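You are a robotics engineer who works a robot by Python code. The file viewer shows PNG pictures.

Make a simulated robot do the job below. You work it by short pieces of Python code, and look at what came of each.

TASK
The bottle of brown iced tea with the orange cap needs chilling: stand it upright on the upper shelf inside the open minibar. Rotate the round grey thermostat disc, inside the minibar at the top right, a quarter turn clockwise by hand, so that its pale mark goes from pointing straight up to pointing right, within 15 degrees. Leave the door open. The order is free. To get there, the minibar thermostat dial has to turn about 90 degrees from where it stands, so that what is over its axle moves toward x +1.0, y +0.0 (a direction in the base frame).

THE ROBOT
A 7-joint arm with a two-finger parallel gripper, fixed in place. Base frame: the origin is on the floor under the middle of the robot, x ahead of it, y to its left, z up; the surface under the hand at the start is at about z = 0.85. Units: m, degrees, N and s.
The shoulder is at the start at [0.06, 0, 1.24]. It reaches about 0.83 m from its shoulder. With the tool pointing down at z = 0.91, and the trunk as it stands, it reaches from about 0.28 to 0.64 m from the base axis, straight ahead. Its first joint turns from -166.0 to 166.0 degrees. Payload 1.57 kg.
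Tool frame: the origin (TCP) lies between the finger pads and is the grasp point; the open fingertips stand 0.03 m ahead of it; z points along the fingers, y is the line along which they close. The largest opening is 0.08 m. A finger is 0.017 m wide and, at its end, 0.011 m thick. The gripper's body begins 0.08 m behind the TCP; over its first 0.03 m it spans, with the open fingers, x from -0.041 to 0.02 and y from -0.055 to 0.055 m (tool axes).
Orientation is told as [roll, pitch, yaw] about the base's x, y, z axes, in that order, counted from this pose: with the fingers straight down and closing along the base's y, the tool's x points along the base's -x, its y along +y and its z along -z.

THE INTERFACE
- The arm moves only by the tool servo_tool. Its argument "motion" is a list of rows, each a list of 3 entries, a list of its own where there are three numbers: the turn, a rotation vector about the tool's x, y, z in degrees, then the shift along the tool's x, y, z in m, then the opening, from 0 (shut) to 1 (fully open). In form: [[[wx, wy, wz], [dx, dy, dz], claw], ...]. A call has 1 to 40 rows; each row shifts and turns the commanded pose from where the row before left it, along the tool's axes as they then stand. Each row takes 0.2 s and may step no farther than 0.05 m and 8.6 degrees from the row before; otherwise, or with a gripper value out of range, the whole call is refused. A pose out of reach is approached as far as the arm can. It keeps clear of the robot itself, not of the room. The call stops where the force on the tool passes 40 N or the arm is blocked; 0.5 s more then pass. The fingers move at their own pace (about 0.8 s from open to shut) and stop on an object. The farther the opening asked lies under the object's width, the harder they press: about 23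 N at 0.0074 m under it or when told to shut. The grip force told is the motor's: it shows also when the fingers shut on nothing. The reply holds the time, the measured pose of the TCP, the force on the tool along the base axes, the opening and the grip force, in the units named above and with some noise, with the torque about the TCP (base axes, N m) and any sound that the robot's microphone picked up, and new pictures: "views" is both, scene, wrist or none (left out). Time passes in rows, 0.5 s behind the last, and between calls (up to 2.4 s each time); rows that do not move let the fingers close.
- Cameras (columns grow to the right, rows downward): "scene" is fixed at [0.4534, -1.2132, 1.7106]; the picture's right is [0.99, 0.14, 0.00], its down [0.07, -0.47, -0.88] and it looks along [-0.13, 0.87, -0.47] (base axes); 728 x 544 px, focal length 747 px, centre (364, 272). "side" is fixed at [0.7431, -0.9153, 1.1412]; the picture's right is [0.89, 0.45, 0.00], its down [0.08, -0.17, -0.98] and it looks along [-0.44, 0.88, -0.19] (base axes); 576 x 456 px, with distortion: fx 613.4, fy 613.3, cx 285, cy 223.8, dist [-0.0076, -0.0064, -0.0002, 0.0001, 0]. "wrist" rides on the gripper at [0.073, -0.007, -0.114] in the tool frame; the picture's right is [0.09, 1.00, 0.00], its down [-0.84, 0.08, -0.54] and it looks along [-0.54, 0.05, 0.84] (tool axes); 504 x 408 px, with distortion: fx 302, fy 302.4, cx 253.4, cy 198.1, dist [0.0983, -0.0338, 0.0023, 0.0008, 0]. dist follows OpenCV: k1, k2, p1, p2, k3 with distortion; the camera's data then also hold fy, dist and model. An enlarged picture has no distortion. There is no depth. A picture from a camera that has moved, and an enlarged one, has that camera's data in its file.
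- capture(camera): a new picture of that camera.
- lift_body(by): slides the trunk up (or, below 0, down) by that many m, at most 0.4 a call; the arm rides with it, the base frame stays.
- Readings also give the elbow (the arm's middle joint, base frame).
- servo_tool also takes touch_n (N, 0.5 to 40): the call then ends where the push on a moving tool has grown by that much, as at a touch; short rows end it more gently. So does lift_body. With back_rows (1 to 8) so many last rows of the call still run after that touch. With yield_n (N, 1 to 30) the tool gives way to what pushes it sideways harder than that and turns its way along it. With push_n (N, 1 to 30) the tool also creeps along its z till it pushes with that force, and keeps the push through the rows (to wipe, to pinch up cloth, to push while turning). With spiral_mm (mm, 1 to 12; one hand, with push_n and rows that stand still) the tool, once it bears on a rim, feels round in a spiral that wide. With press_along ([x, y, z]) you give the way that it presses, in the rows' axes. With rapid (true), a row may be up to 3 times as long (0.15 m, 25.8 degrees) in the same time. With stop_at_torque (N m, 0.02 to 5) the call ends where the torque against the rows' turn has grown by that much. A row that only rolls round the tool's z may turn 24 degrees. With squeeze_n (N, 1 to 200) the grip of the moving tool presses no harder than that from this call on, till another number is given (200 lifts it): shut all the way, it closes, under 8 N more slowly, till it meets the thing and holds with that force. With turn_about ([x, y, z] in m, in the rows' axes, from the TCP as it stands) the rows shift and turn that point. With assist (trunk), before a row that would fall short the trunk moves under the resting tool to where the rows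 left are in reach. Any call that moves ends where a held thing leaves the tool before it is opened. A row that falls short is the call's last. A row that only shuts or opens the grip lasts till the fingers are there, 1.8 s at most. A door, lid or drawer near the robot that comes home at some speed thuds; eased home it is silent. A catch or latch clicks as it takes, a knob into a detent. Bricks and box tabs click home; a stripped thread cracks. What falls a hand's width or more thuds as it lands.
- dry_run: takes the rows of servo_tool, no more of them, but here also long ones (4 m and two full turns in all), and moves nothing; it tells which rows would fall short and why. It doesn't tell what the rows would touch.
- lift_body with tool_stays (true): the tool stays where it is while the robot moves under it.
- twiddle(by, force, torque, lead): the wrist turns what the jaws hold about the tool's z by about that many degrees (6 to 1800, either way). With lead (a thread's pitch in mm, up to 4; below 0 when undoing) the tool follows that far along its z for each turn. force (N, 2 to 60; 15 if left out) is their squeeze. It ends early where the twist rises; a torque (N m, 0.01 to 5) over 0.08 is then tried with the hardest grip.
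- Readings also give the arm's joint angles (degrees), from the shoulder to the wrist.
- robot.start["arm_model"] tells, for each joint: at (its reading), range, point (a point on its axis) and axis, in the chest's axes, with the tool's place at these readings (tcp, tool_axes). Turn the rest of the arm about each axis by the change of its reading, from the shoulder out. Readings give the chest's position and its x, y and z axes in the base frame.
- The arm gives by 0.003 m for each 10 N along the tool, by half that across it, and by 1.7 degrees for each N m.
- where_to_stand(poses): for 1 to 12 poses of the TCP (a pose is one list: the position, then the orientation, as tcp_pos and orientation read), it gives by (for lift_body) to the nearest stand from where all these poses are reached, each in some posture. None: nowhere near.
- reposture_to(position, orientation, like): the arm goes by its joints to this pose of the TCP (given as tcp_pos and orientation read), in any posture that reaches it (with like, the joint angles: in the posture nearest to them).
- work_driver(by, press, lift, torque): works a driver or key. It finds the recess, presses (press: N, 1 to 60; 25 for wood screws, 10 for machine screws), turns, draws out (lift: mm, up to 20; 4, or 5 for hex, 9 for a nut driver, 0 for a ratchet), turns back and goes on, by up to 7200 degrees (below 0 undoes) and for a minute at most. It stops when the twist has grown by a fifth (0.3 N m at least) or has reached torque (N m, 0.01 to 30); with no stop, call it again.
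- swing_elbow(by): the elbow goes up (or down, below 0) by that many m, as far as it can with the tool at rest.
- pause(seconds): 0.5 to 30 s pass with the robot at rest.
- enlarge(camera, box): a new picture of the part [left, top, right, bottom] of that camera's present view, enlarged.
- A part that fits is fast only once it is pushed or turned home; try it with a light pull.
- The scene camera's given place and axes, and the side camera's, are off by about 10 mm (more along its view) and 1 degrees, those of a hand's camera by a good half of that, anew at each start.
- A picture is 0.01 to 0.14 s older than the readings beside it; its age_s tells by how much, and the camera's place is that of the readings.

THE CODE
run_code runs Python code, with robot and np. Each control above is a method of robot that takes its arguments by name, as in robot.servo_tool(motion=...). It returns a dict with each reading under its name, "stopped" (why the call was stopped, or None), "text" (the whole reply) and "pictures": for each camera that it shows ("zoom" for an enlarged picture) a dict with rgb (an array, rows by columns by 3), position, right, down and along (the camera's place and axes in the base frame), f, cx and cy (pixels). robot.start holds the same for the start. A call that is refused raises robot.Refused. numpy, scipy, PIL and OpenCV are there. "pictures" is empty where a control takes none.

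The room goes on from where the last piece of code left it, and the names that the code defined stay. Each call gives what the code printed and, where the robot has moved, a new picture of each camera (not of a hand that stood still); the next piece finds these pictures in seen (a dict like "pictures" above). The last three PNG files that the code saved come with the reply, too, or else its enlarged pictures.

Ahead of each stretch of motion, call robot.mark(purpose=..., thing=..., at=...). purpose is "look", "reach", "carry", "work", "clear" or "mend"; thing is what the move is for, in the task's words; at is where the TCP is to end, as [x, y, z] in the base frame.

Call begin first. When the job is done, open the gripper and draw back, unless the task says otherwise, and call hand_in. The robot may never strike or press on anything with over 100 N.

Request:
begin()

```text
The code runs in /workdir/runs/start0.
clock: 0.0
tcp_pos: [0.2118, 0.4439, 1.1241]
orientation: [0.0, 0.0, 0.1]
force: [0.1, -0.1, 0.9]
ft_torque: [0.01, -0.01, -0.01]
grip_width: 0.0801
grip_force: 0.0
joint angles: [-110.1, 84.6, 64.2, 85.7, -82.0, -115.2, 27.5]
elbow: [-0.0158, 0.2934, 1.227]
trunk travel left (down, up): [-0.615, 0.375]
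chest position: [0.0005, 0.0006, 1.2394]
chest axes: [[1.0, 0.0, 0.0], [0.0, 1.0, 0.0], [0.0, 0.0, 1.0]]
at 0 s; pictures: scene, wrist, side
```

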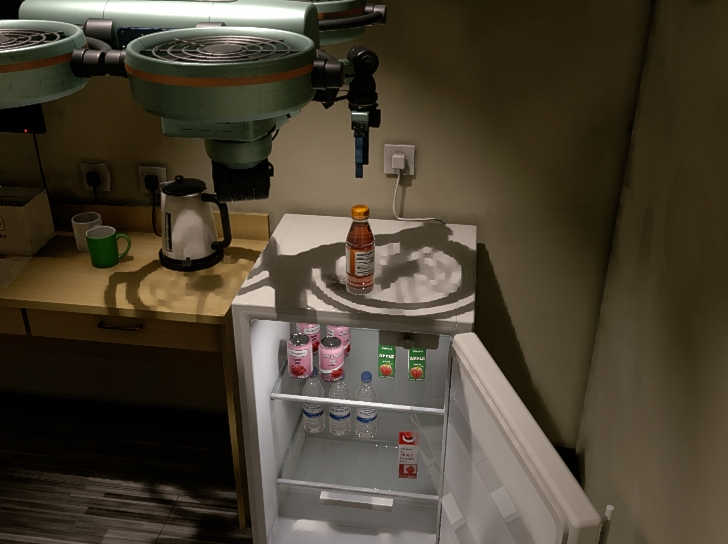

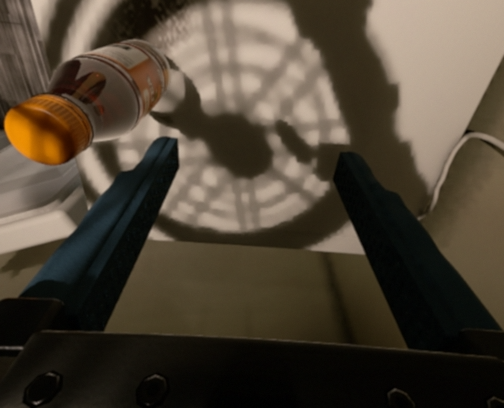

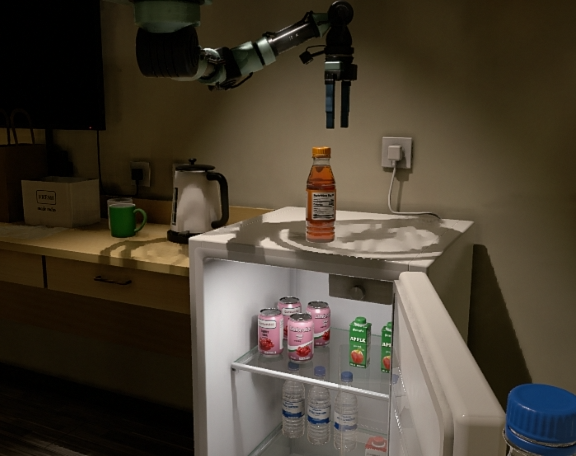

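```python
import numpy as np, json
s=robot.start
for k,v in s.items():
    if k!='pictures': print(k, v)
for k,p in s['pictures'].items():
    print(k,{a:(b if a!='rgb' else b.shape) for a,b in p.items()})
z1=robot.enlarge(camera='scene',box=[220,180,500,400])
z2=robot.enlarge(camera='side',box=[180,130,480,400])
z3=robot.enlarge(camera='side',box=[310,255,410,335])
for z in (z1,z2,z3):
    print({a:(b if a!='rgb' else b.shape) for a,b in z['pictures']['zoom'].items()})
```

```text
stopped None
text clock: 0.0
tcp_pos: [0.2118, 0.4439, 1.1241]
orientation: [0.0, 0.0, 0.1]
force: [0.1, -0.1, 0.9]
ft_torque: [0.01, -0.01, -0.01]
grip_width: 0.0801
grip_force: 0.0
joint angles: [-110.1, 84.6, 64.2, 85.7, -82.0, -115.2, 27.5]
elbow: [-0.0158, 0.2934, 1.227]
trunk travel left (down, up): [-0.615, 0.375]
chest position: [0.0005, 0.0006, 1.2394]
chest axes: [[1.0, 0.0, 0.0], [0.0, 1.0, 0.0], [0.0, 0.0, 1.0]]
clock 0.0
tcp_pos [0.2118, 0.4439, 1.1241]
orientation [0.0, 0.0, 0.1]
force [0.1, -0.1, 0.9]
ft_torque [0.01, -0.01, -0.01]
grip_width 0.0801
grip_force 0.0
joint angles [-110.1, 84.6, 64.2, 85.7, -82.0, -115.2, 27.5]
elbow [-0.0158, 0.2934, 1.227]
trunk travel left (down, up) [-0.615, 0.375]
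chest position [0.0005, 0.0006, 1.2394]
chest axes [[1.0, 0.0, 0.0], [0.0, 1.0, 0.0], [0.0, 0.0, 1.0]]
arm_model {'at': [-110.08, 84.64, 64.22, 85.65, -81.97, -115.17, 27.49], 'range': [[-164.0, 164.0], [-66.0, 124.0], [-147.0, 147.0], [2.0, 147.0], [-164.0, 164.0], [-115.0, 115.0], [-172.0, 172.0]], 'point': [[0.06, 0.0, 0.09], [0.06, 0.0, 0.0], [0.0292, 0.0842, -0.0084], [-0.0174, 0.291, -0.0149], [0.0475, 0.3585, 0.0221], [0.2114, 0.4436, 0.1087], [0.2114, 0.4436, 0.0387]], 'axis': [[0.0, 0.0, -1.0], [0.9392, 0.3433, 0.0], [-0.3418, 0.9351, -0.0933], [0.4373, 0.0704, -0.8966], [0.8035, 0.4172, 0.4247], [0.461, -0.8874, -0.0006], [-0.0008, 0.0002, -1.0]], 'slides': [False, False, False, False, False, False, False], 'tcp': [0.2113, 0.4436, -0.1163], 'tool_axes': [[-1.0, 0.0006, 0.0008], [0.0006, 1.0, 0.0002], [-0.0008, 0.0002, -1.0]]}
scene {'position': array([ 0.4534, -1.2132,  1.7106]), 'right': array([0.9896, 0.1439, 0.    ]), 'down': array([ 0.0676, -0.4652, -0.8826]), 'along': array([-0.127 ,  0.8734, -0.4701]), 'f': 747.3, 'cx': 364.0, 'cy': 272.0, 'age_s': 0.112, 'rgb': (544, 728, 3)}
wrist {'position': array([0.1382, 0.4382, 1.2394]), 'right': array([-0.0918,  0.9958, -0.0012]), 'down': array([0.8368, 0.0778, 0.5419]), 'along': array([ 0.5397,  0.0488, -0.8404]), 'f': 302.0, 'cx': 253.4, 'cy': 198.1, 'fy': 302.4, 'dist': array([ 0.0983, -0.0338,  0.0023,  0.0008,  0.    ]), 'model': 'radial', 'age_s': 0.123, 'rgb': (408, 504, 3)}
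side {'position': array([ 0.7431, -0.9153,  1.1412]), 'right': array([0.8929, 0.4503, 0.    ]), 'down': array([ 0.0846, -0.1678, -0.9822]), 'along': array([-0.4423,  0.877 , -0.1879]), 'f': 613.4, 'cx': 285.0, 'cy': 223.8, 'fy': 613.3, 'dist': array([-0.0076, -0.0064, -0.0002,  0.0001,  0.    ]), 'model': 'radial', 'age_s': 0.111, 'rgb': (456, 576, 3)}
{'position': array([ 0.4534, -1.2132,  1.7106]), 'right': array([0.9896, 0.1439, 0.    ]), 'down': array([ 0.0676, -0.4652, -0.8826]), 'along': array([-0.127 ,  0.8734, -0.4701]), 'f': 1847.9, 'cx': 373.9, 'cy': 227.5, 'age_s': 0.112, 'rgb': (544, 728, 3)}
{'position': array([ 0.7431, -0.9153,  1.1412]), 'right': array([0.8929, 0.4503, 0.    ]), 'down': array([ 0.0846, -0.1678, -0.9822]), 'along': array([-0.4423,  0.877 , -0.1879]), 'f': 1030.8, 'cx': 212.1, 'cy': 157.6, 'age_s': 0.111, 'rgb': (454, 576, 3)}
{'position': array([ 0.7431, -0.9153,  1.1412]), 'right': array([0.8929, 0.4503, 0.    ]), 'down': array([ 0.0846, -0.1678, -0.9822]), 'along': array([-0.4423,  0.877 , -0.1879]), 'f': 3481.2, 'cx': -137.9, 'cy': -177.1, 'age_s': 0.111, 'rgb': (454, 576, 3)}
at 0 s; pictures: 002_zoom.png, 003_zoom.png, 004_zoom.png
```

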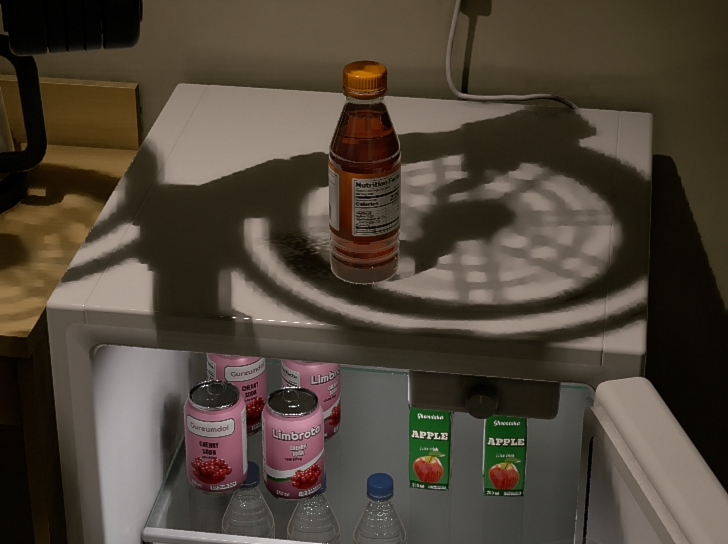

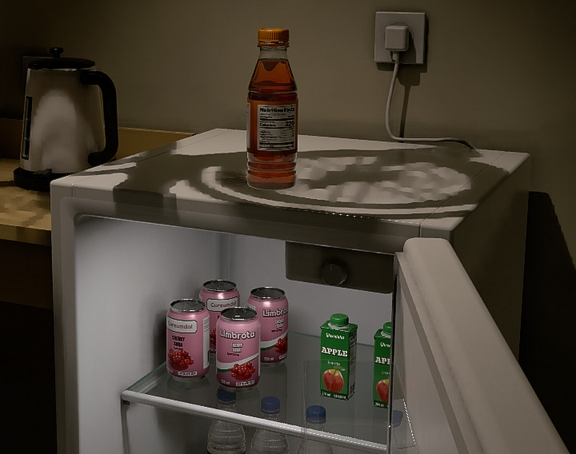

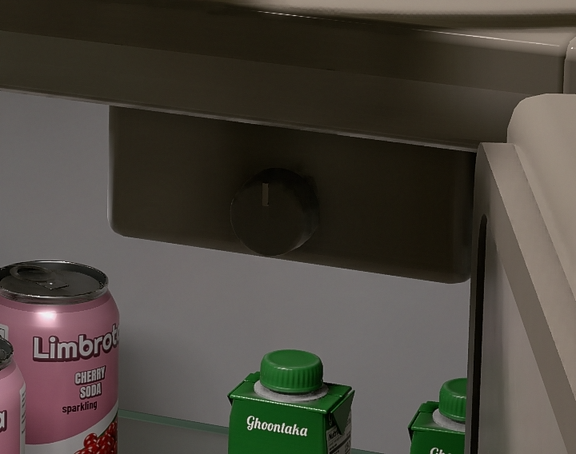

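```python
import cv2
from PIL import Image
from scipy.spatial.transform import Rotation as Rot
def ray(p,u,v):
    fx=p['f']; fy=p.get('fy',fx)
    if 'dist' in p and p['dist'] is not None:
        K=np.array([[fx,0,p['cx']],[0,fy,p['cy']],[0,0,1.]])
        x,y=cv2.undistortPoints(np.array([[[u,v]]],float),K,np.array(p['dist'],float))[0,0]
    else:
        x=(u-p['cx'])/fx;y=(v-p['cy'])/fy
    d=np.array(p['right'])*x+np.array(p['down'])*y+np.array(p['along'])
    return np.array(p['position'],float),d/np.linalg.norm(d)
def tri(*rays):
    A=np.zeros((3,3));b=np.zeros(3)
    for o,d in rays:
        M=np.eye(3)-np.outer(d,d);A+=M;b+=M@o
    X=np.linalg.solve(A,b)
    return X,[float(np.linalg.norm(np.cross(X-o,d))) for o,d in rays]
def proj(p,X):
    X=np.atleast_2d(X)-np.array(p['position'])
    c=np.stack([X@np.array(p['right']),X@np.array(p['down']),X@np.array(p['along'])],1)
    fx=p['f']; fy=p.get('fy',fx)
    K=np.array([[fx,0,p['cx']],[0,fy,p['cy']],[0,0,1.]])
    d=np.array(p['dist'],float) if p.get('dist') is not None else np.zeros(5)
    return cv2.projectPoints(c,np.zeros(3),np.zeros(3),K,d)[0][:,0]
def onplane(r,ax,val):
    o,d=r;return o+d*(val-o[ax])/d[ax]
def save(p,name,gamma=0.6,scale=1):
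    im=(255*(p['rgb']/255.)**gamma).astype(np.uint8)
    im=Image.fromarray(im)
    if scale!=1: im=im.resize((int(im.width*scale),int(im.height*scale)),Image.LANCZOS)
    im.save(name)
def zoom(cam,box):
    return robot.enlarge(camera=cam,box=box)['pictures']['zoom']
P0=robot.start['pictures']
Z1,Z2,Z3=[z['pictures']['zoom'] for z in (z1,z2,z3)]
np.set_printoptions(precision=4,suppress=True)
Zf_sc=zoom('scene',[300,100,421,191]); save(Zf_sc,'a.png')
Zf_si=zoom('side',[290,60,386,136]); save(Zf_si,'b.png')
save(P0['wrist'],'c.png',0.6,2)
```

```text
at 0 s; pictures: a.png, b.png, c.png
```

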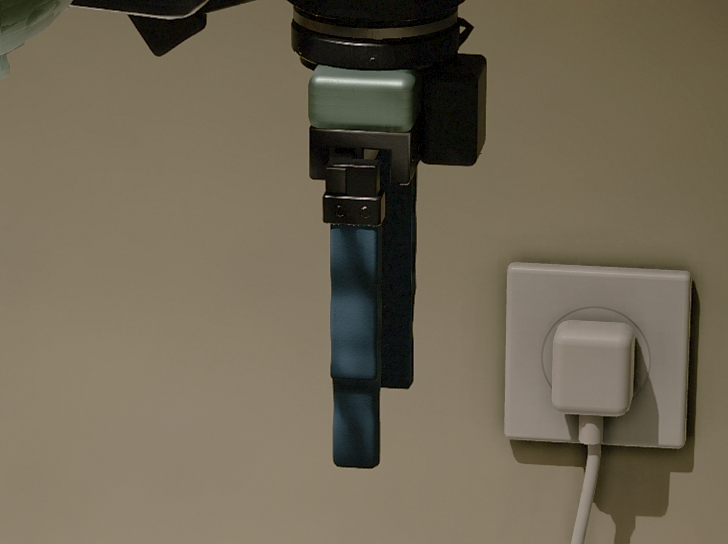

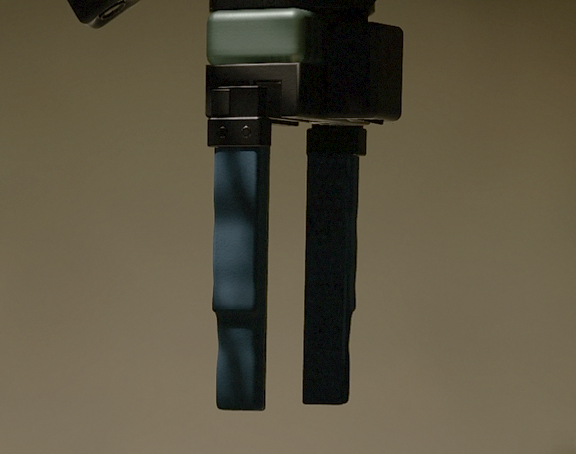

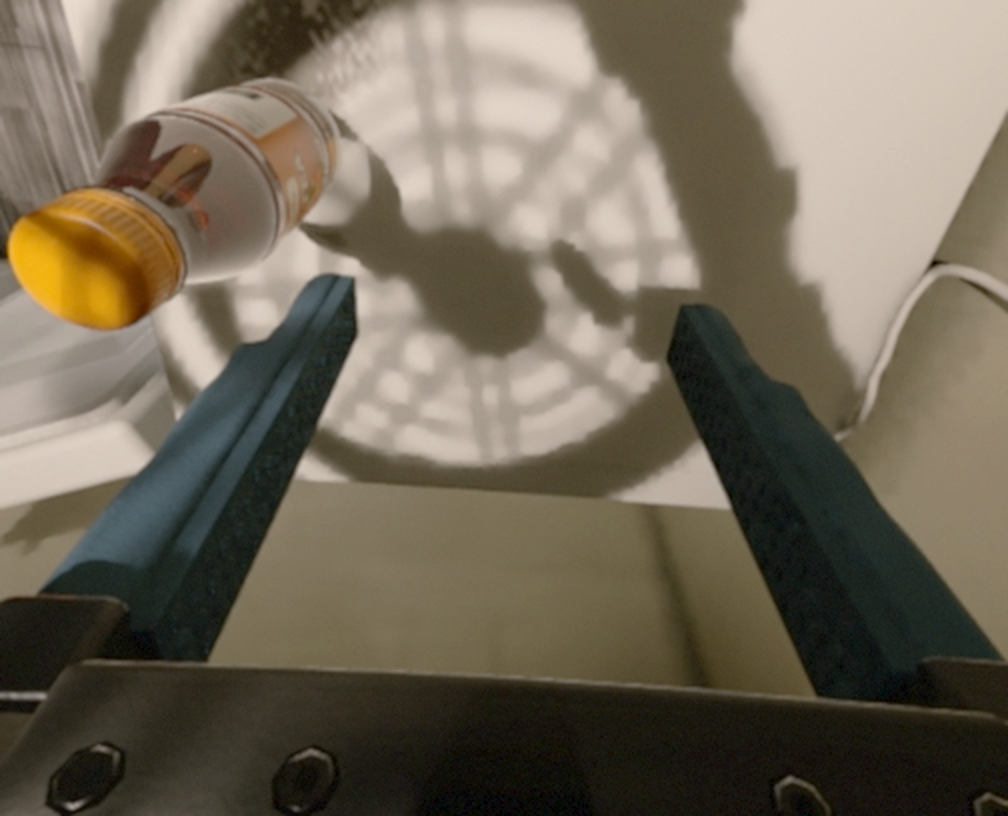

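```python
tcp=np.array(s['tcp_pos'])
tipA=tcp+np.array([0,-0.051,-0.03]);tipB=tcp+np.array([0,0.04,-0.03])
print(proj(Zf_sc,[tipA,tipB]),proj(Zf_si,[tipA,tipB]))
print('wrist',2*proj(P0['wrist'],[tcp+[-0.0085,-0.04,-0.03],tcp+[0.0085,-0.04,-0.03],tcp+[-0.0085,0.04,-0.03],tcp+[0.0085,0.04,-0.03]]))
print('tipA',tri(ray(Zf_sc,356,467),ray(Zf_si,238,410)),tipA)
pts={'captop':((365,68),(274,31)),'botbottom':((365,270),(272,183)),'FL top':((47,306),(50,182)),'BL top':((179,84),(217,128)),'BR top':((652,113),(530,154)),'FR top':((646,355),(452,230)),
'shelfL':((143,536),(122,395)),'can1':((213,395),(188,305)),'can2':((292,402),(238,313)),'dial':((482,405),(333,273)),'openTL':((92,345),(75,214))}
for k,(a,b) in pts.items():
    print(k,tri(ray(Z1,*a),ray(Z2,*b)))
print(tri(ray(Z1,365,68),ray(Z2,274,31),ray(P0['wrist'],37,136)))
Za=zoom('scene',[250,300,490,480]); save(Za,'a.png',0.7,1.5)
Zb=zoom('side',[215,260,425,426]); save(Zb,'b.png',0.7,1.8)
Zc=zoom('scene',[0,0,400,300]); save(Zc,'c.png',0.55,1.5)
```

```text
[[364.2392 459.5002]
 [397.6014 379.6644]] [[273.2351 404.2297]
 [358.8828 397.3777]]
wrist [[350.4838 290.8078]
 [353.7174 349.3784]
 [658.327  317.2031]
 [644.1592 372.9079]]
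tipA (array([0.208 , 0.3757, 1.0947]), [0.003956837425601128, 0.003956837425601064]) [0.2118 0.3929 1.0941]
captop (array([0.2224, 0.2991, 1.0552]), [0.003860147122089674, 0.0038601471220896058])
botbottom (array([0.2269, 0.2816, 0.8594]), [0.0009141016694390862, 0.0009141016694392009])
FL top (array([-0.0528,  0.1856,  0.8522]), [0.001083712829358585, 0.001083712829358615])
BL top (array([-0.0526,  0.6881,  0.854 ]), [0.003698348236949948, 0.0036983482369499325])
BR top (array([0.4852, 0.6818, 0.8548]), [0.005761483364420493, 0.005761483364420632])
FR top (array([0.4889, 0.1736, 0.8547]), [0.002812413326113551, 0.0028124133261134827])
shelfL (array([-0.0085,  0.2851,  0.52  ]), [0.0010364947742723815, 0.001036494774272424])
can1 (array([0.0483, 0.3846, 0.6357]), [0.0013805885169123932, 0.0013805885169123906])
can2 (array([0.1342, 0.3785, 0.6388]), [0.001622571217729617, 0.001622571217729752])
dial (array([0.3478, 0.1855, 0.7823]), [0.0013702098904458282, 0.0013702098904455667])
openTL (array([-0.0138,  0.1861,  0.8131]), [0.001681361584617513, 0.0016813615846174264])
(array([0.2214, 0.3081, 1.0531]), [0.0027818036117824786, 0.005828186486542151, 0.0031437157520335943])
at 0 s; pictures: a.png, b.png, c.png
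```

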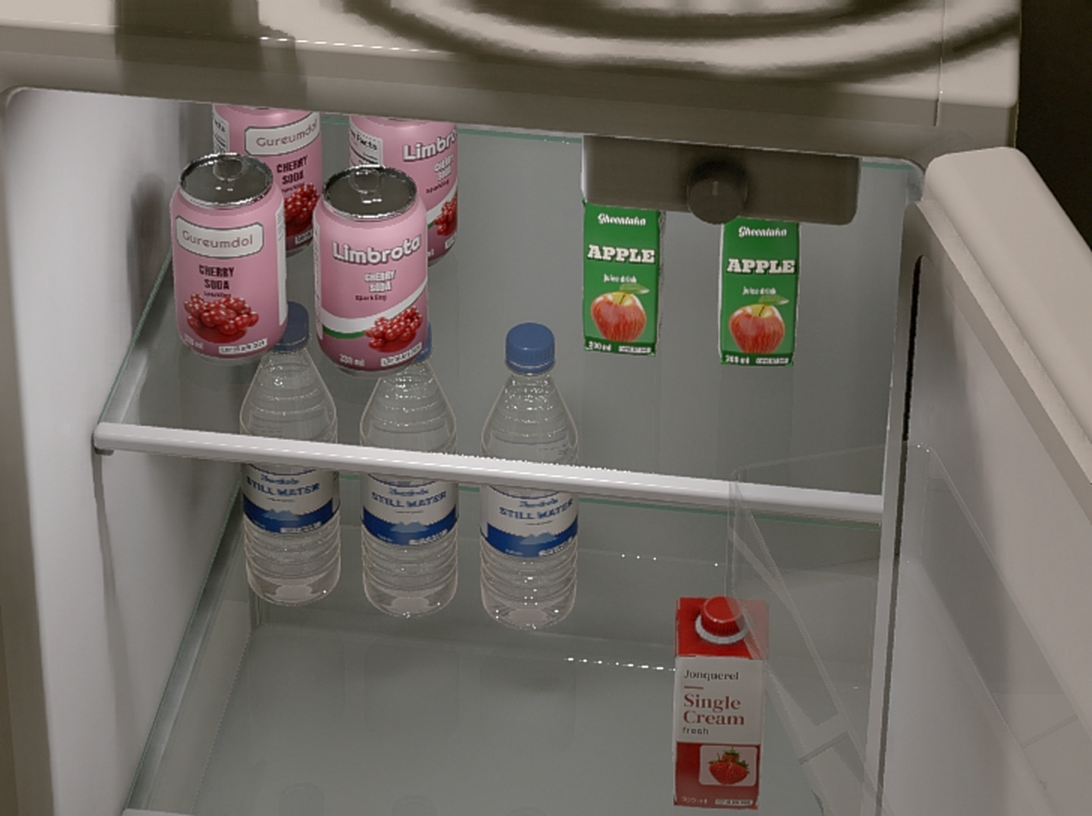

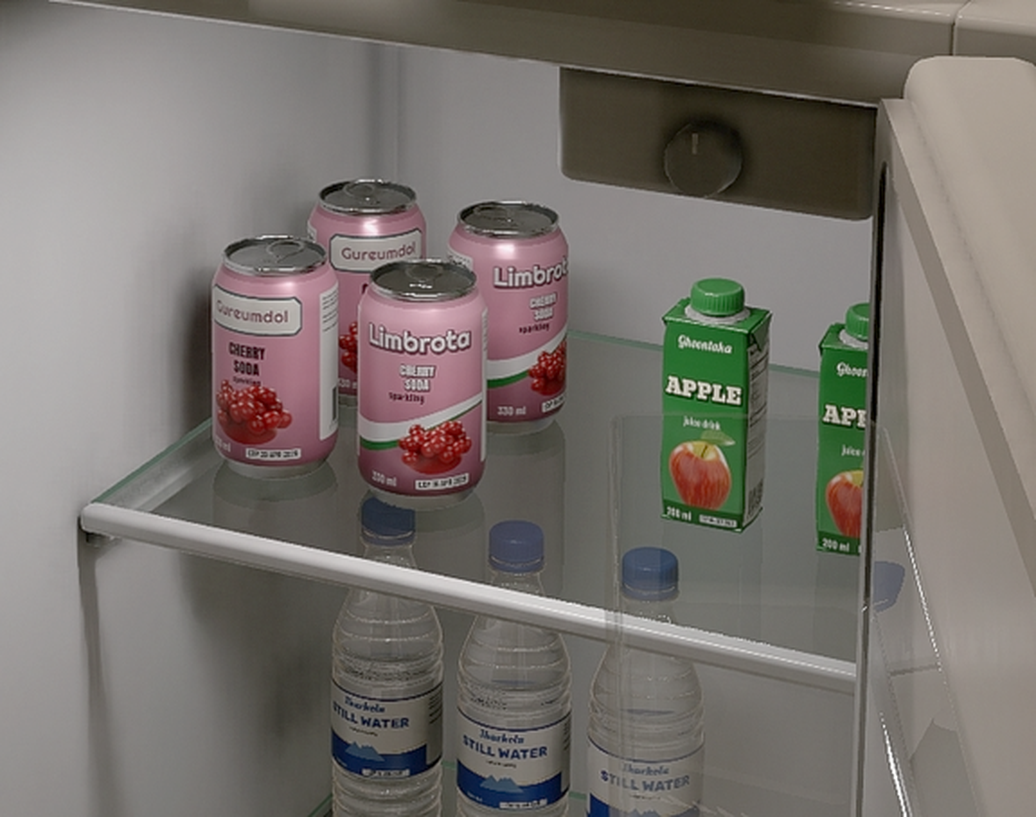

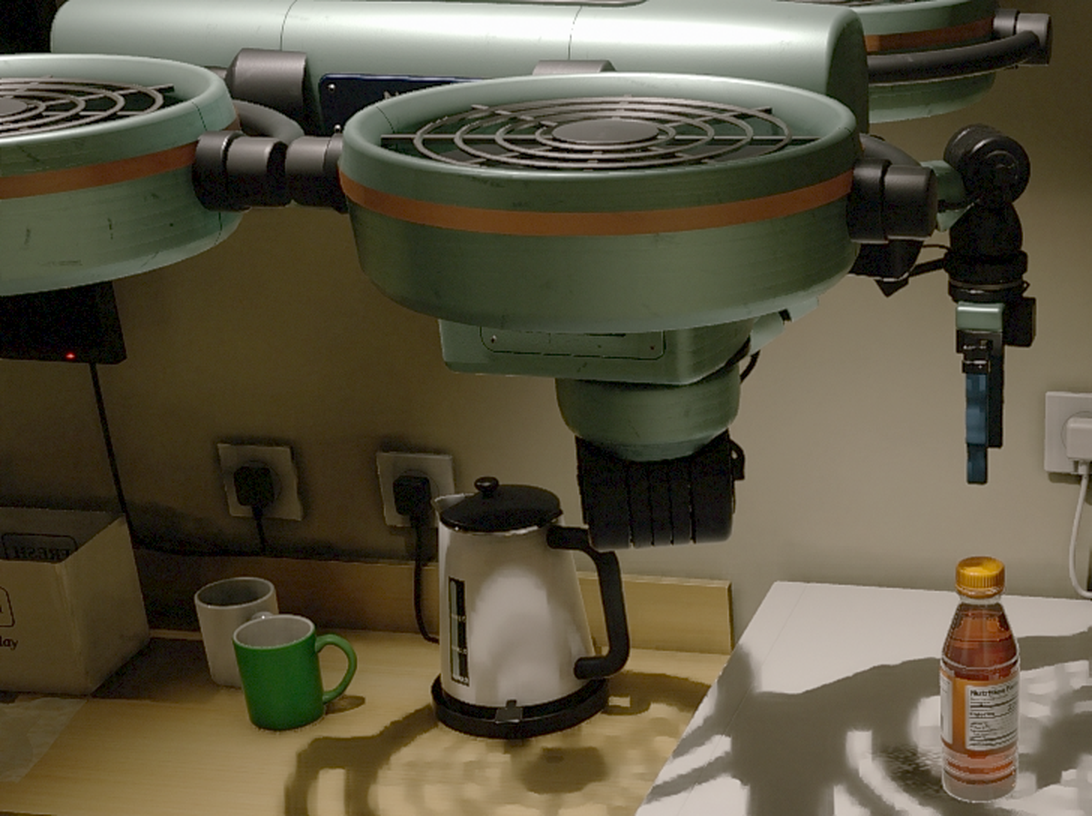

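```python
Zd_sc=zoom('scene',[360,295,481,386]); save(Zd_sc,'a.png',0.45,1.5)
Zd_si=zoom('side',[318,250,414,326]); save(Zd_si,'b.png',0.45,1.8)
Zdoor=zoom('scene',[400,300,728,544]); save(Zdoor,'c.png',0.6,1.5)
```

```text
at 0 s; pictures: a.png, b.png, c.png
```

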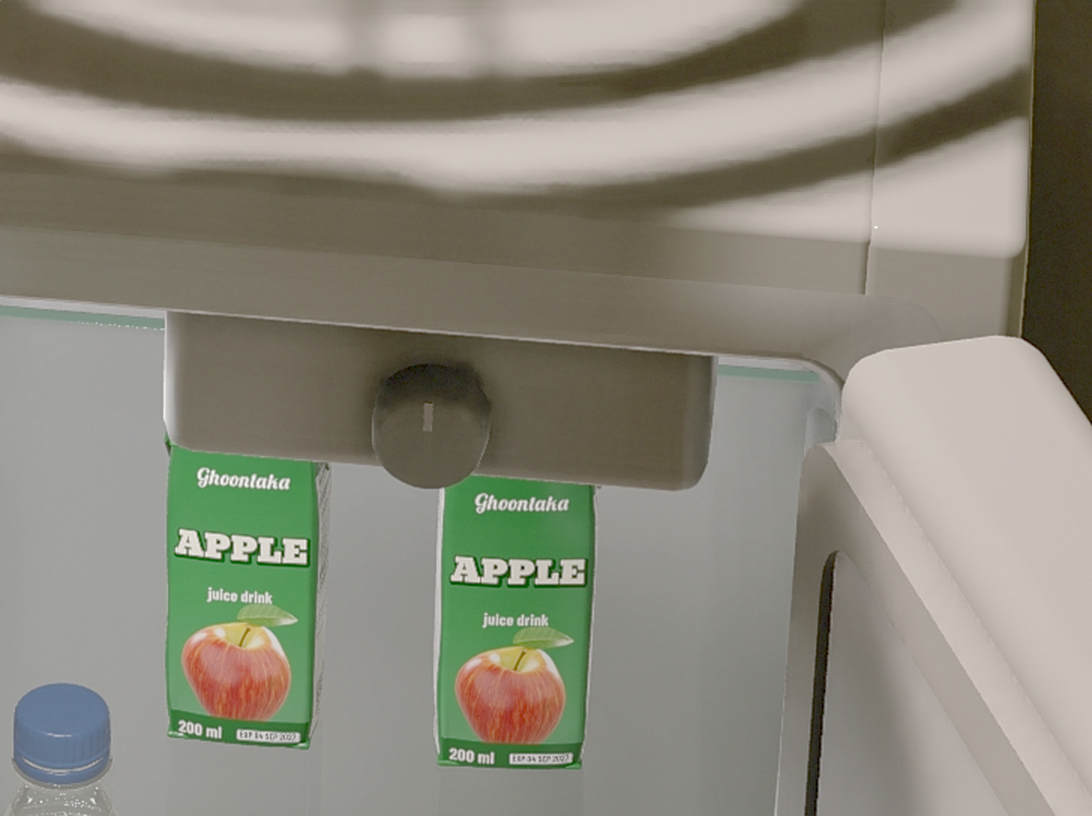

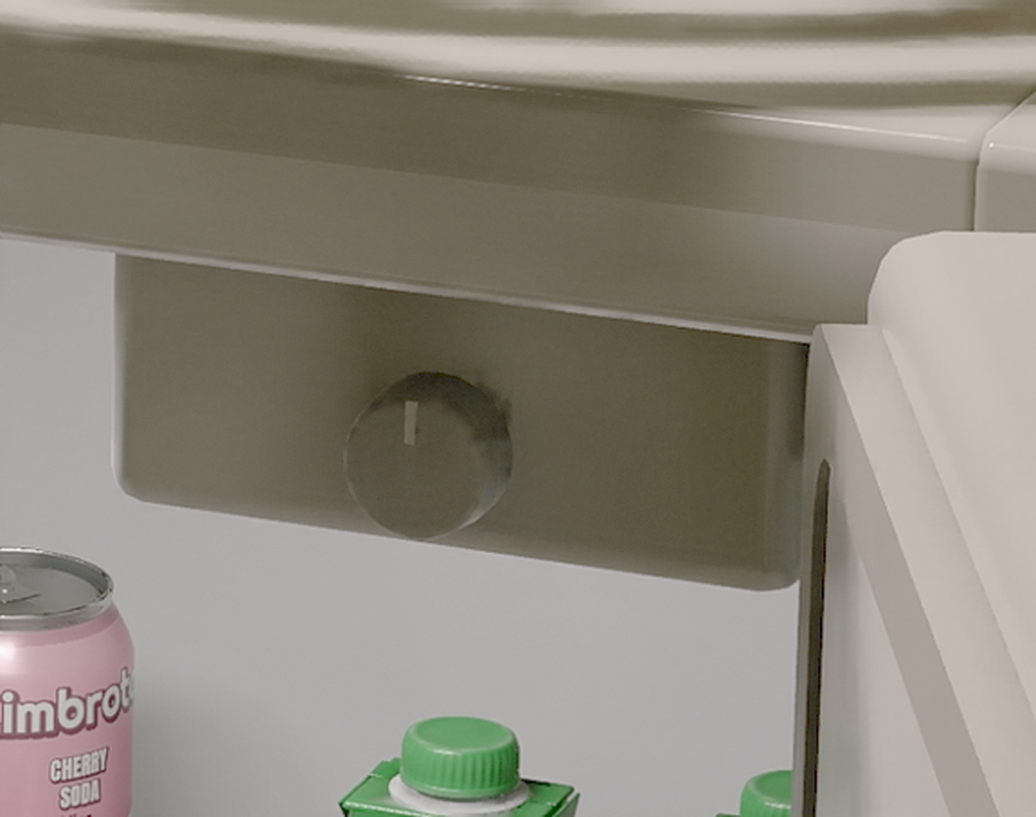

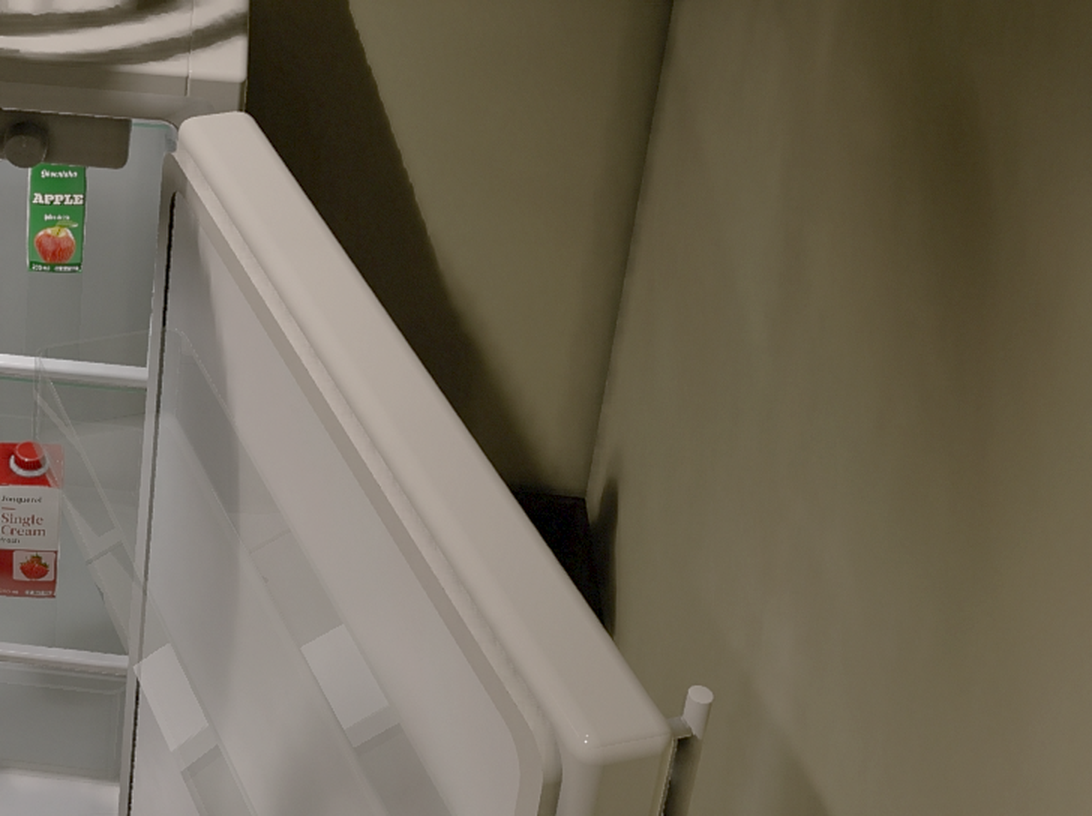

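```python
Zb_sc=zoom('scene',[293,198,427,298]); save(Zb_sc,'a.png',0.6,1.5)
Zb_si=zoom('side',[253,140,389,248]); save(Zb_si,'b.png',0.6,1.8)
save(P0['side'],'c.png',0.5,2)
```

```text
at 0 s; pictures: a.png, b.png, c.png
```

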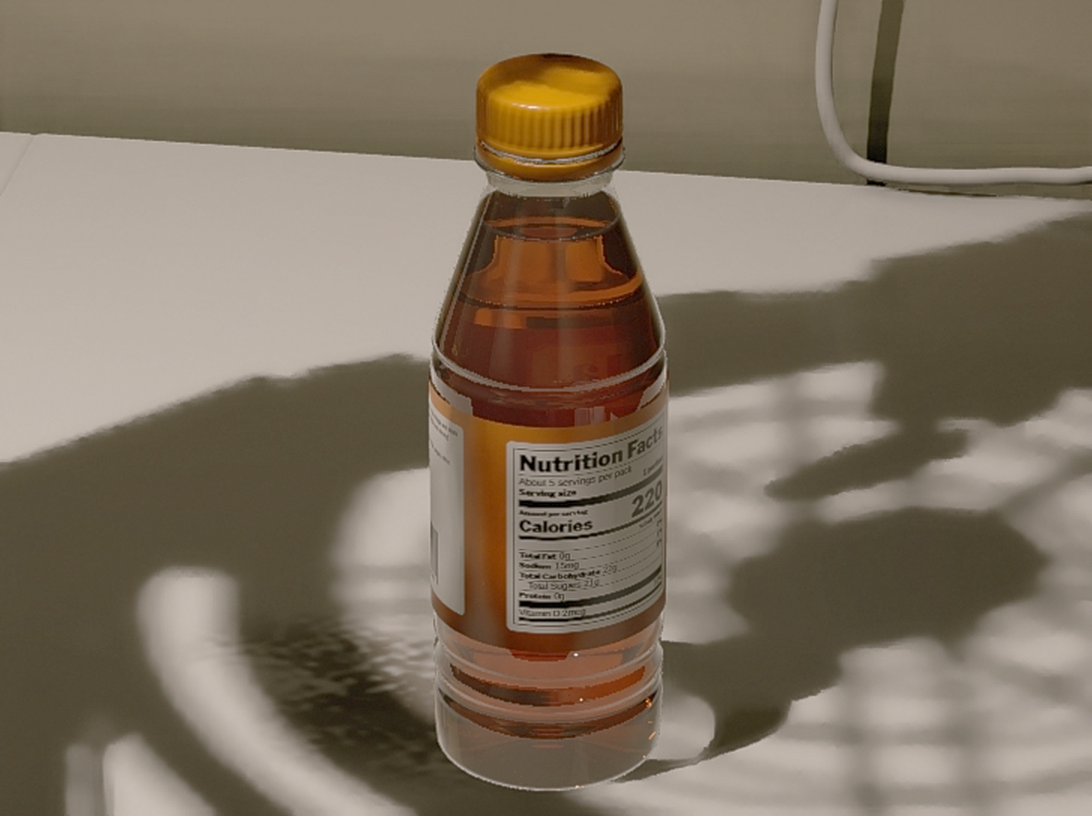

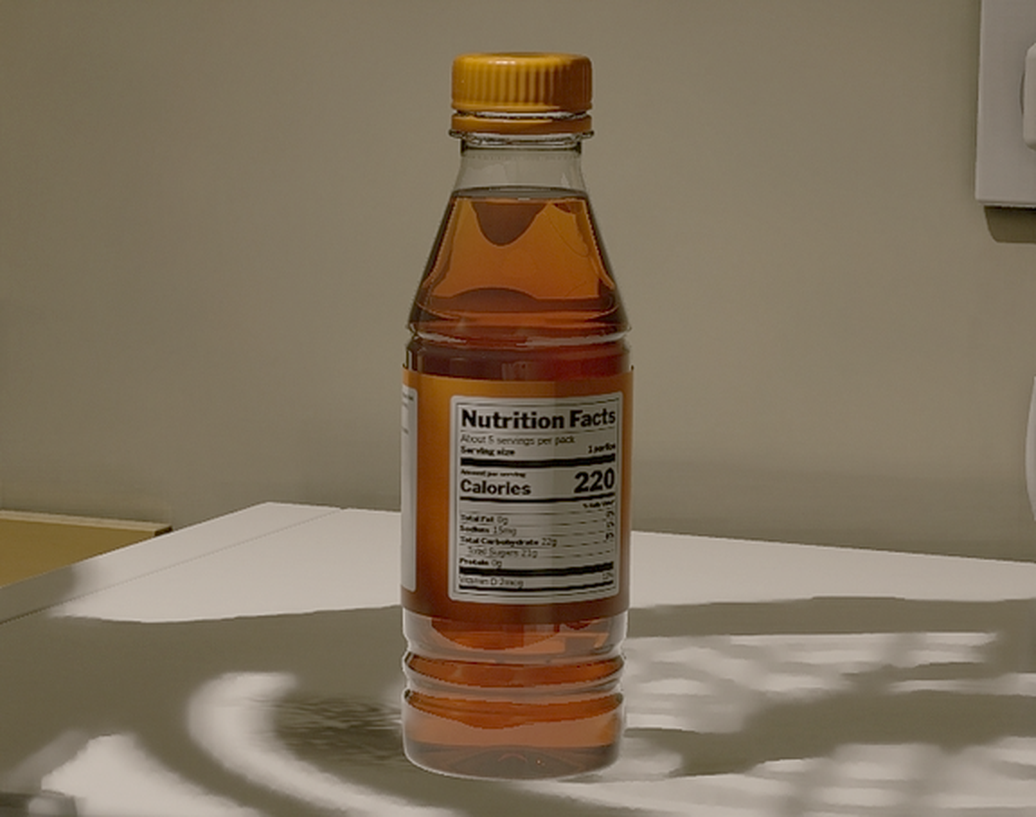

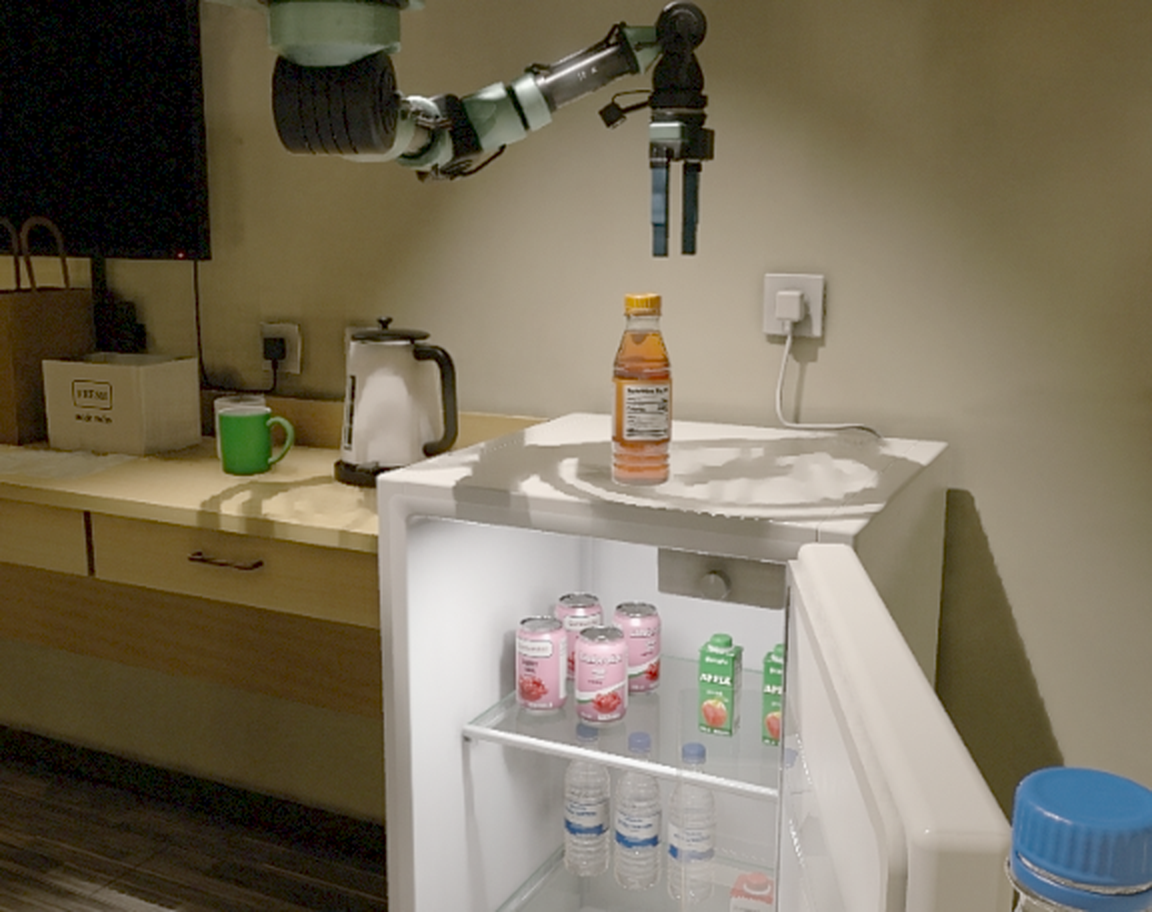

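```python
from scipy.optimize import least_squares
R0=np.diag([-1.,1,-1])
def Rof(ori): return Rot.from_euler('xyz',ori,degrees=True).as_matrix()@R0
def oriof(R): return Rot.from_matrix(R@R0.T).as_euler('xyz',degrees=True)
CAL={'scene':np.zeros(6),'side':np.zeros(6),'wrist':np.zeros(6)}
def corr(p,cam,c=None):
    c=CAL[cam] if c is None else c
    A=np.stack([p['right'],p['down'],p['along']],1)
    B=A@Rot.from_rotvec(c[3:]).as_matrix()
    q=dict(p);q['position']=np.array(p['position'])+A@c[:3];q['right'],q['down'],q['along']=B.T
    return q
OBS=[]
def ob(name,cam,p,u,v,sc=1,sig=0.5):
    f0={'scene':747.3,'side':613.4,'wrist':302.}[cam]
    OBS.append((name,cam,p,np.array([u/sc,v/sc]),sig*p['f']/f0))
W0=P0['wrist']
ob('tipA','scene',Zf_sc,356,467,1,.3);ob('tipA','side',Zf_si,238,410,1,.3)
ob('tipB','scene',Zf_sc,390,389,1,.3);ob('tipB','side',Zf_si,322.5,404,1,.3)
ob('cap','scene',Zb_sc,549.5,82,1.5,.4);ob('cap','side',Zb_si,522,57,1.8,.3);ob('cap','wrist',W0,72,272,2,2)
ob('N','scene',Zb_sc,520,472,1.5,.25);ob('N','side',Zb_si,462,426,1.8,.25)
ob('mt','scene',Zd_sc,428.5,403,1.5,.25);ob('mt','side',Zd_si,411.5,402,1.8,.25)
ob('mb','scene',Zd_sc,428,431,1.5,.25);ob('mb','side',Zd_si,410,444,1.8,.25)
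ob('gask','scene',Zd_sc,820,445,1.5,.3);ob('gask','side',Zd_si,818,325,1.8,.3)
ob('seam','scene',Zd_sc,865,294,1.5,.5);ob('seam','side',Zd_si,977,230,1.8,.5)
ob('j1l','scene',Za,585,353,1.5);ob('j1l','side',Zb,662,519,1.8)
ob('j1r','scene',Za,655,357,1.5);ob('j1r','side',Zb,745,531,1.8)
ob('j2l','scene',Za,722,363,1.5);ob('j2l','side',Zb,817,549,1.8)
ob('can1','scene',Za,226,178,1.5);ob('can1','side',Zb,274,253,1.8)
ob('can2','scene',Za,369.5,190,1.5);ob('can2','side',Zb,424,278,1.8)
ob('shL','scene',Za,96,432,1.5,1);ob('shL','side',Zb,86,513,1.8,1)
ob('BL','scene',Z1,179,84,1,.8);ob('BL','side',Z2,217,128,1,.8)
ob('BR','scene',Z1,652,113,1,.8);ob('BR','side',Z2,530,154,1,.8)
ob('FL','scene',Z1,47,306,1,.8);ob('FL','side',Z2,50,182,1,.8)
ob('FR','scene',Z1,646,353,1,1.);ob('FR','side',Z2,452,230,1,1.5)
ob('bot','scene',Zb_sc,548,733,1.5,.6);ob('bot','side',Zb_si,513,757,1.8,.6)
ob('doorend','scene',Zdoor,586,740,1.5,1.5);ob('doorend','side',P0['side'],929,834,2,2)
KNOWN={'tipA':(tipA,.0015),'tipB':(tipB,.0015)}
def cons(X):
    r=[(X['BL'][2]-X['BR'][2])/.001,(X['BL'][2]-X['FL'][2])/.002,(X['FR'][2]-X['FL'][2])/.002,
       (X['BL'][0]-X['FL'][0])/.003,(X['BR'][0]-X['FR'][0])/.003,(X['BL'][1]-X['BR'][1])/.003,(X['FL'][1]-X['FR'][1])/.003,
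       (X['cap'][0]-X['bot'][0])/.0005,(X['cap'][1]-X['bot'][1])/.0005,(X['mt'][1]-X['mb'][1])/.0005,(X['can1'][2]-X['can2'][2])/.0005,(X['j1l'][2]-X['j2l'][2])/.0005,(X['BL'][2]-.85)/.004]
    return r
def BA(verbose=True):
    names=sorted({o[0] for o in OBS}); cams=['scene','side','wrist']
    X0=[KNOWN[n][0] if n in KNOWN else tri(*[ray(corr(o[2],o[1]),*o[3]) for o in OBS if o[0]==n])[0] for n in names]
    def f(x):
        C={c:x[6*i:6*i+6] for i,c in enumerate(cams)};X={n:x[18+3*i:21+3*i] for i,n in enumerate(names)}
        r=[]
        for n,c,p,uv,sg in OBS: r+=list((proj(corr(p,c,C[c]),X[n])[0]-uv)/sg)
        for c in cams:
            k=.6 if c=='wrist' else 1
            r+=list(C[c]/(k*np.array([.007,.007,.012,.011,.011,.011])))
        for n,(v,sg) in KNOWN.items(): r+=list((X[n]-v)/sg)
        return np.array(r+cons(X))
    x0=np.concatenate([CAL[c] for c in cams]+X0)
    so=least_squares(f,x0,x_scale=.01,loss='soft_l1',f_scale=2)
    cov=np.linalg.inv(so.jac.T@so.jac);sd=np.sqrt(np.diag(cov))
    for i,c in enumerate(cams): CAL[c]=so.x[6*i:6*i+6]; print(c,CAL[c][:3],np.degrees(CAL[c][3:]))
    X={n:so.x[18+3*i:21+3*i] for i,n in enumerate(names)}
    if verbose:
        for i,n in enumerate(names): print(n,X[n],sd[18+3*i:21+3*i])
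    print('cost',so.cost,[(o[0],o[1],so.fun[2*i:2*i+2].round(1)) for i,o in enumerate(OBS) if np.abs(so.fun[2*i:2*i+2]).max()>2])
    return X
X=BA()
d=np.dot(X['bot']+[0,0,.08]-corr(Zb_si,'side')['position'],Zb_si['along']);print('diam',(631-402)/1.8/Zb_si['f']*d)
d=np.dot(X['mb']-corr(Zd_sc,'scene')['position'],Zd_sc['along']);print('dial diam',(489-372)/1.5/Zd_sc['f']*d)
for v in (378,615): print(onplane(ray(corr(Zb_si,'side'),517/1.8,v/1.8),1,X['bot'][1]-.03))
yy=X['mb'][1]
print('dial c',onplane(ray(corr(Zd_si,'side'),417/1.8,463/1.8),1,yy),onplane(ray(corr(Zd_sc,'scene'),430/1.5,438/1.5),1,yy))
print('dial c tri',tri(ray(corr(Zd_si,'side'),417/1.8,463/1.8),ray(corr(Zd_sc,'scene'),430/1.5,438/1.5)))
print('box BL',tri(ray(corr(Zd_si,'side'),120/1.8,492/1.8),ray(corr(Zd_sc,'scene'),170/1.5,441/1.5)))
print('box BR',tri(ray(corr(Zd_si,'side'),780/1.8,586/1.8),ray(corr(Zd_sc,'scene'),698/1.5,484/1.5)))
print('bin corner',tri(ray(corr(Zb,'side'),613/1.8,420/1.8),ray(corr(Za,'scene'),732/1.5,470/1.5)))
```

```text
scene [ 0.0006 -0.002   0.0057] [ 0.0713  0.1119 -0.2479]
side [-0.0006  0.0012 -0.0067] [ 0.0871  0.5471 -0.0214]
wrist [-0.0004  0.003   0.0009] [-0.0808 -0.0044 -0.0567]
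BL [-0.0512  0.7154  0.8491] [0.0032 0.0068 0.0023]
BR [0.493  0.7155 0.849 ] [0.0025 0.007  0.0024]
FL [-0.0509  0.2006  0.8489] [0.0031 0.0046 0.0024]
FR [0.4937 0.2004 0.8486] [0.0025 0.005  0.0027]
N [0.2244 0.2756 0.9541] [0.0015 0.003  0.0016]
bot [0.227  0.3103 0.8521] [0.0015 0.0028 0.0022]
can1 [0.0503 0.4086 0.6279] [0.003  0.0059 0.0038]
can2 [0.1355 0.4089 0.6279] [0.0027 0.0059 0.0038]
cap [0.2269 0.3103 1.0562] [0.0014 0.0028 0.0013]
doorend [ 0.6579 -0.3393  0.84  ] [0.0037 0.009  0.0067]
gask [0.4486 0.1302 0.8335] [0.002  0.0046 0.0028]
j1l [0.261  0.4234 0.5161] [0.0028 0.0073 0.005 ]
j1r [0.303  0.4265 0.5163] [0.0029 0.0083 0.0055]
j2l [0.3417 0.4248 0.5161] [0.0026 0.0074 0.005 ]
mb [0.3503 0.2054 0.7786] [0.0018 0.004  0.0027]
mt [0.3503 0.2054 0.7868] [0.0018 0.004  0.0026]
seam [0.4571 0.1982 0.8344] [0.0021 0.0053 0.0029]
shL [-0.0088  0.3137  0.5096] [0.0054 0.0102 0.0072]
tipA [0.2116 0.3931 1.0943] [0.0011 0.0014 0.0011]
tipB [0.2116 0.4837 1.0939] [0.0011 0.0014 0.0011]
cost 3.655480825388439 []
diam 0.06653587297849638
dial diam 0.029411277210934946
[0.2392 0.2803 0.9682]
[0.2402 0.2803 0.9002]
dial c [0.3517 0.2054 0.7751] [0.351  0.2054 0.7765]
dial c tri (array([0.3507, 0.2087, 0.7742]), [0.00018247770803653265, 0.00018247770803652528])
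box BL (array([0.2823, 0.2296, 0.7529]), [1.2738040556762632e-07, 1.2738040552791993e-07])
box BR (array([0.4174, 0.2247, 0.7558]), [0.0011069755640259395, 0.0011069755640259298])
bin corner (array([0.3727, 0.0616, 0.7202]), [0.0013480735586193877, 0.0013480735586192836])
at 0 s; pictures: none, as the robot has not moved
```

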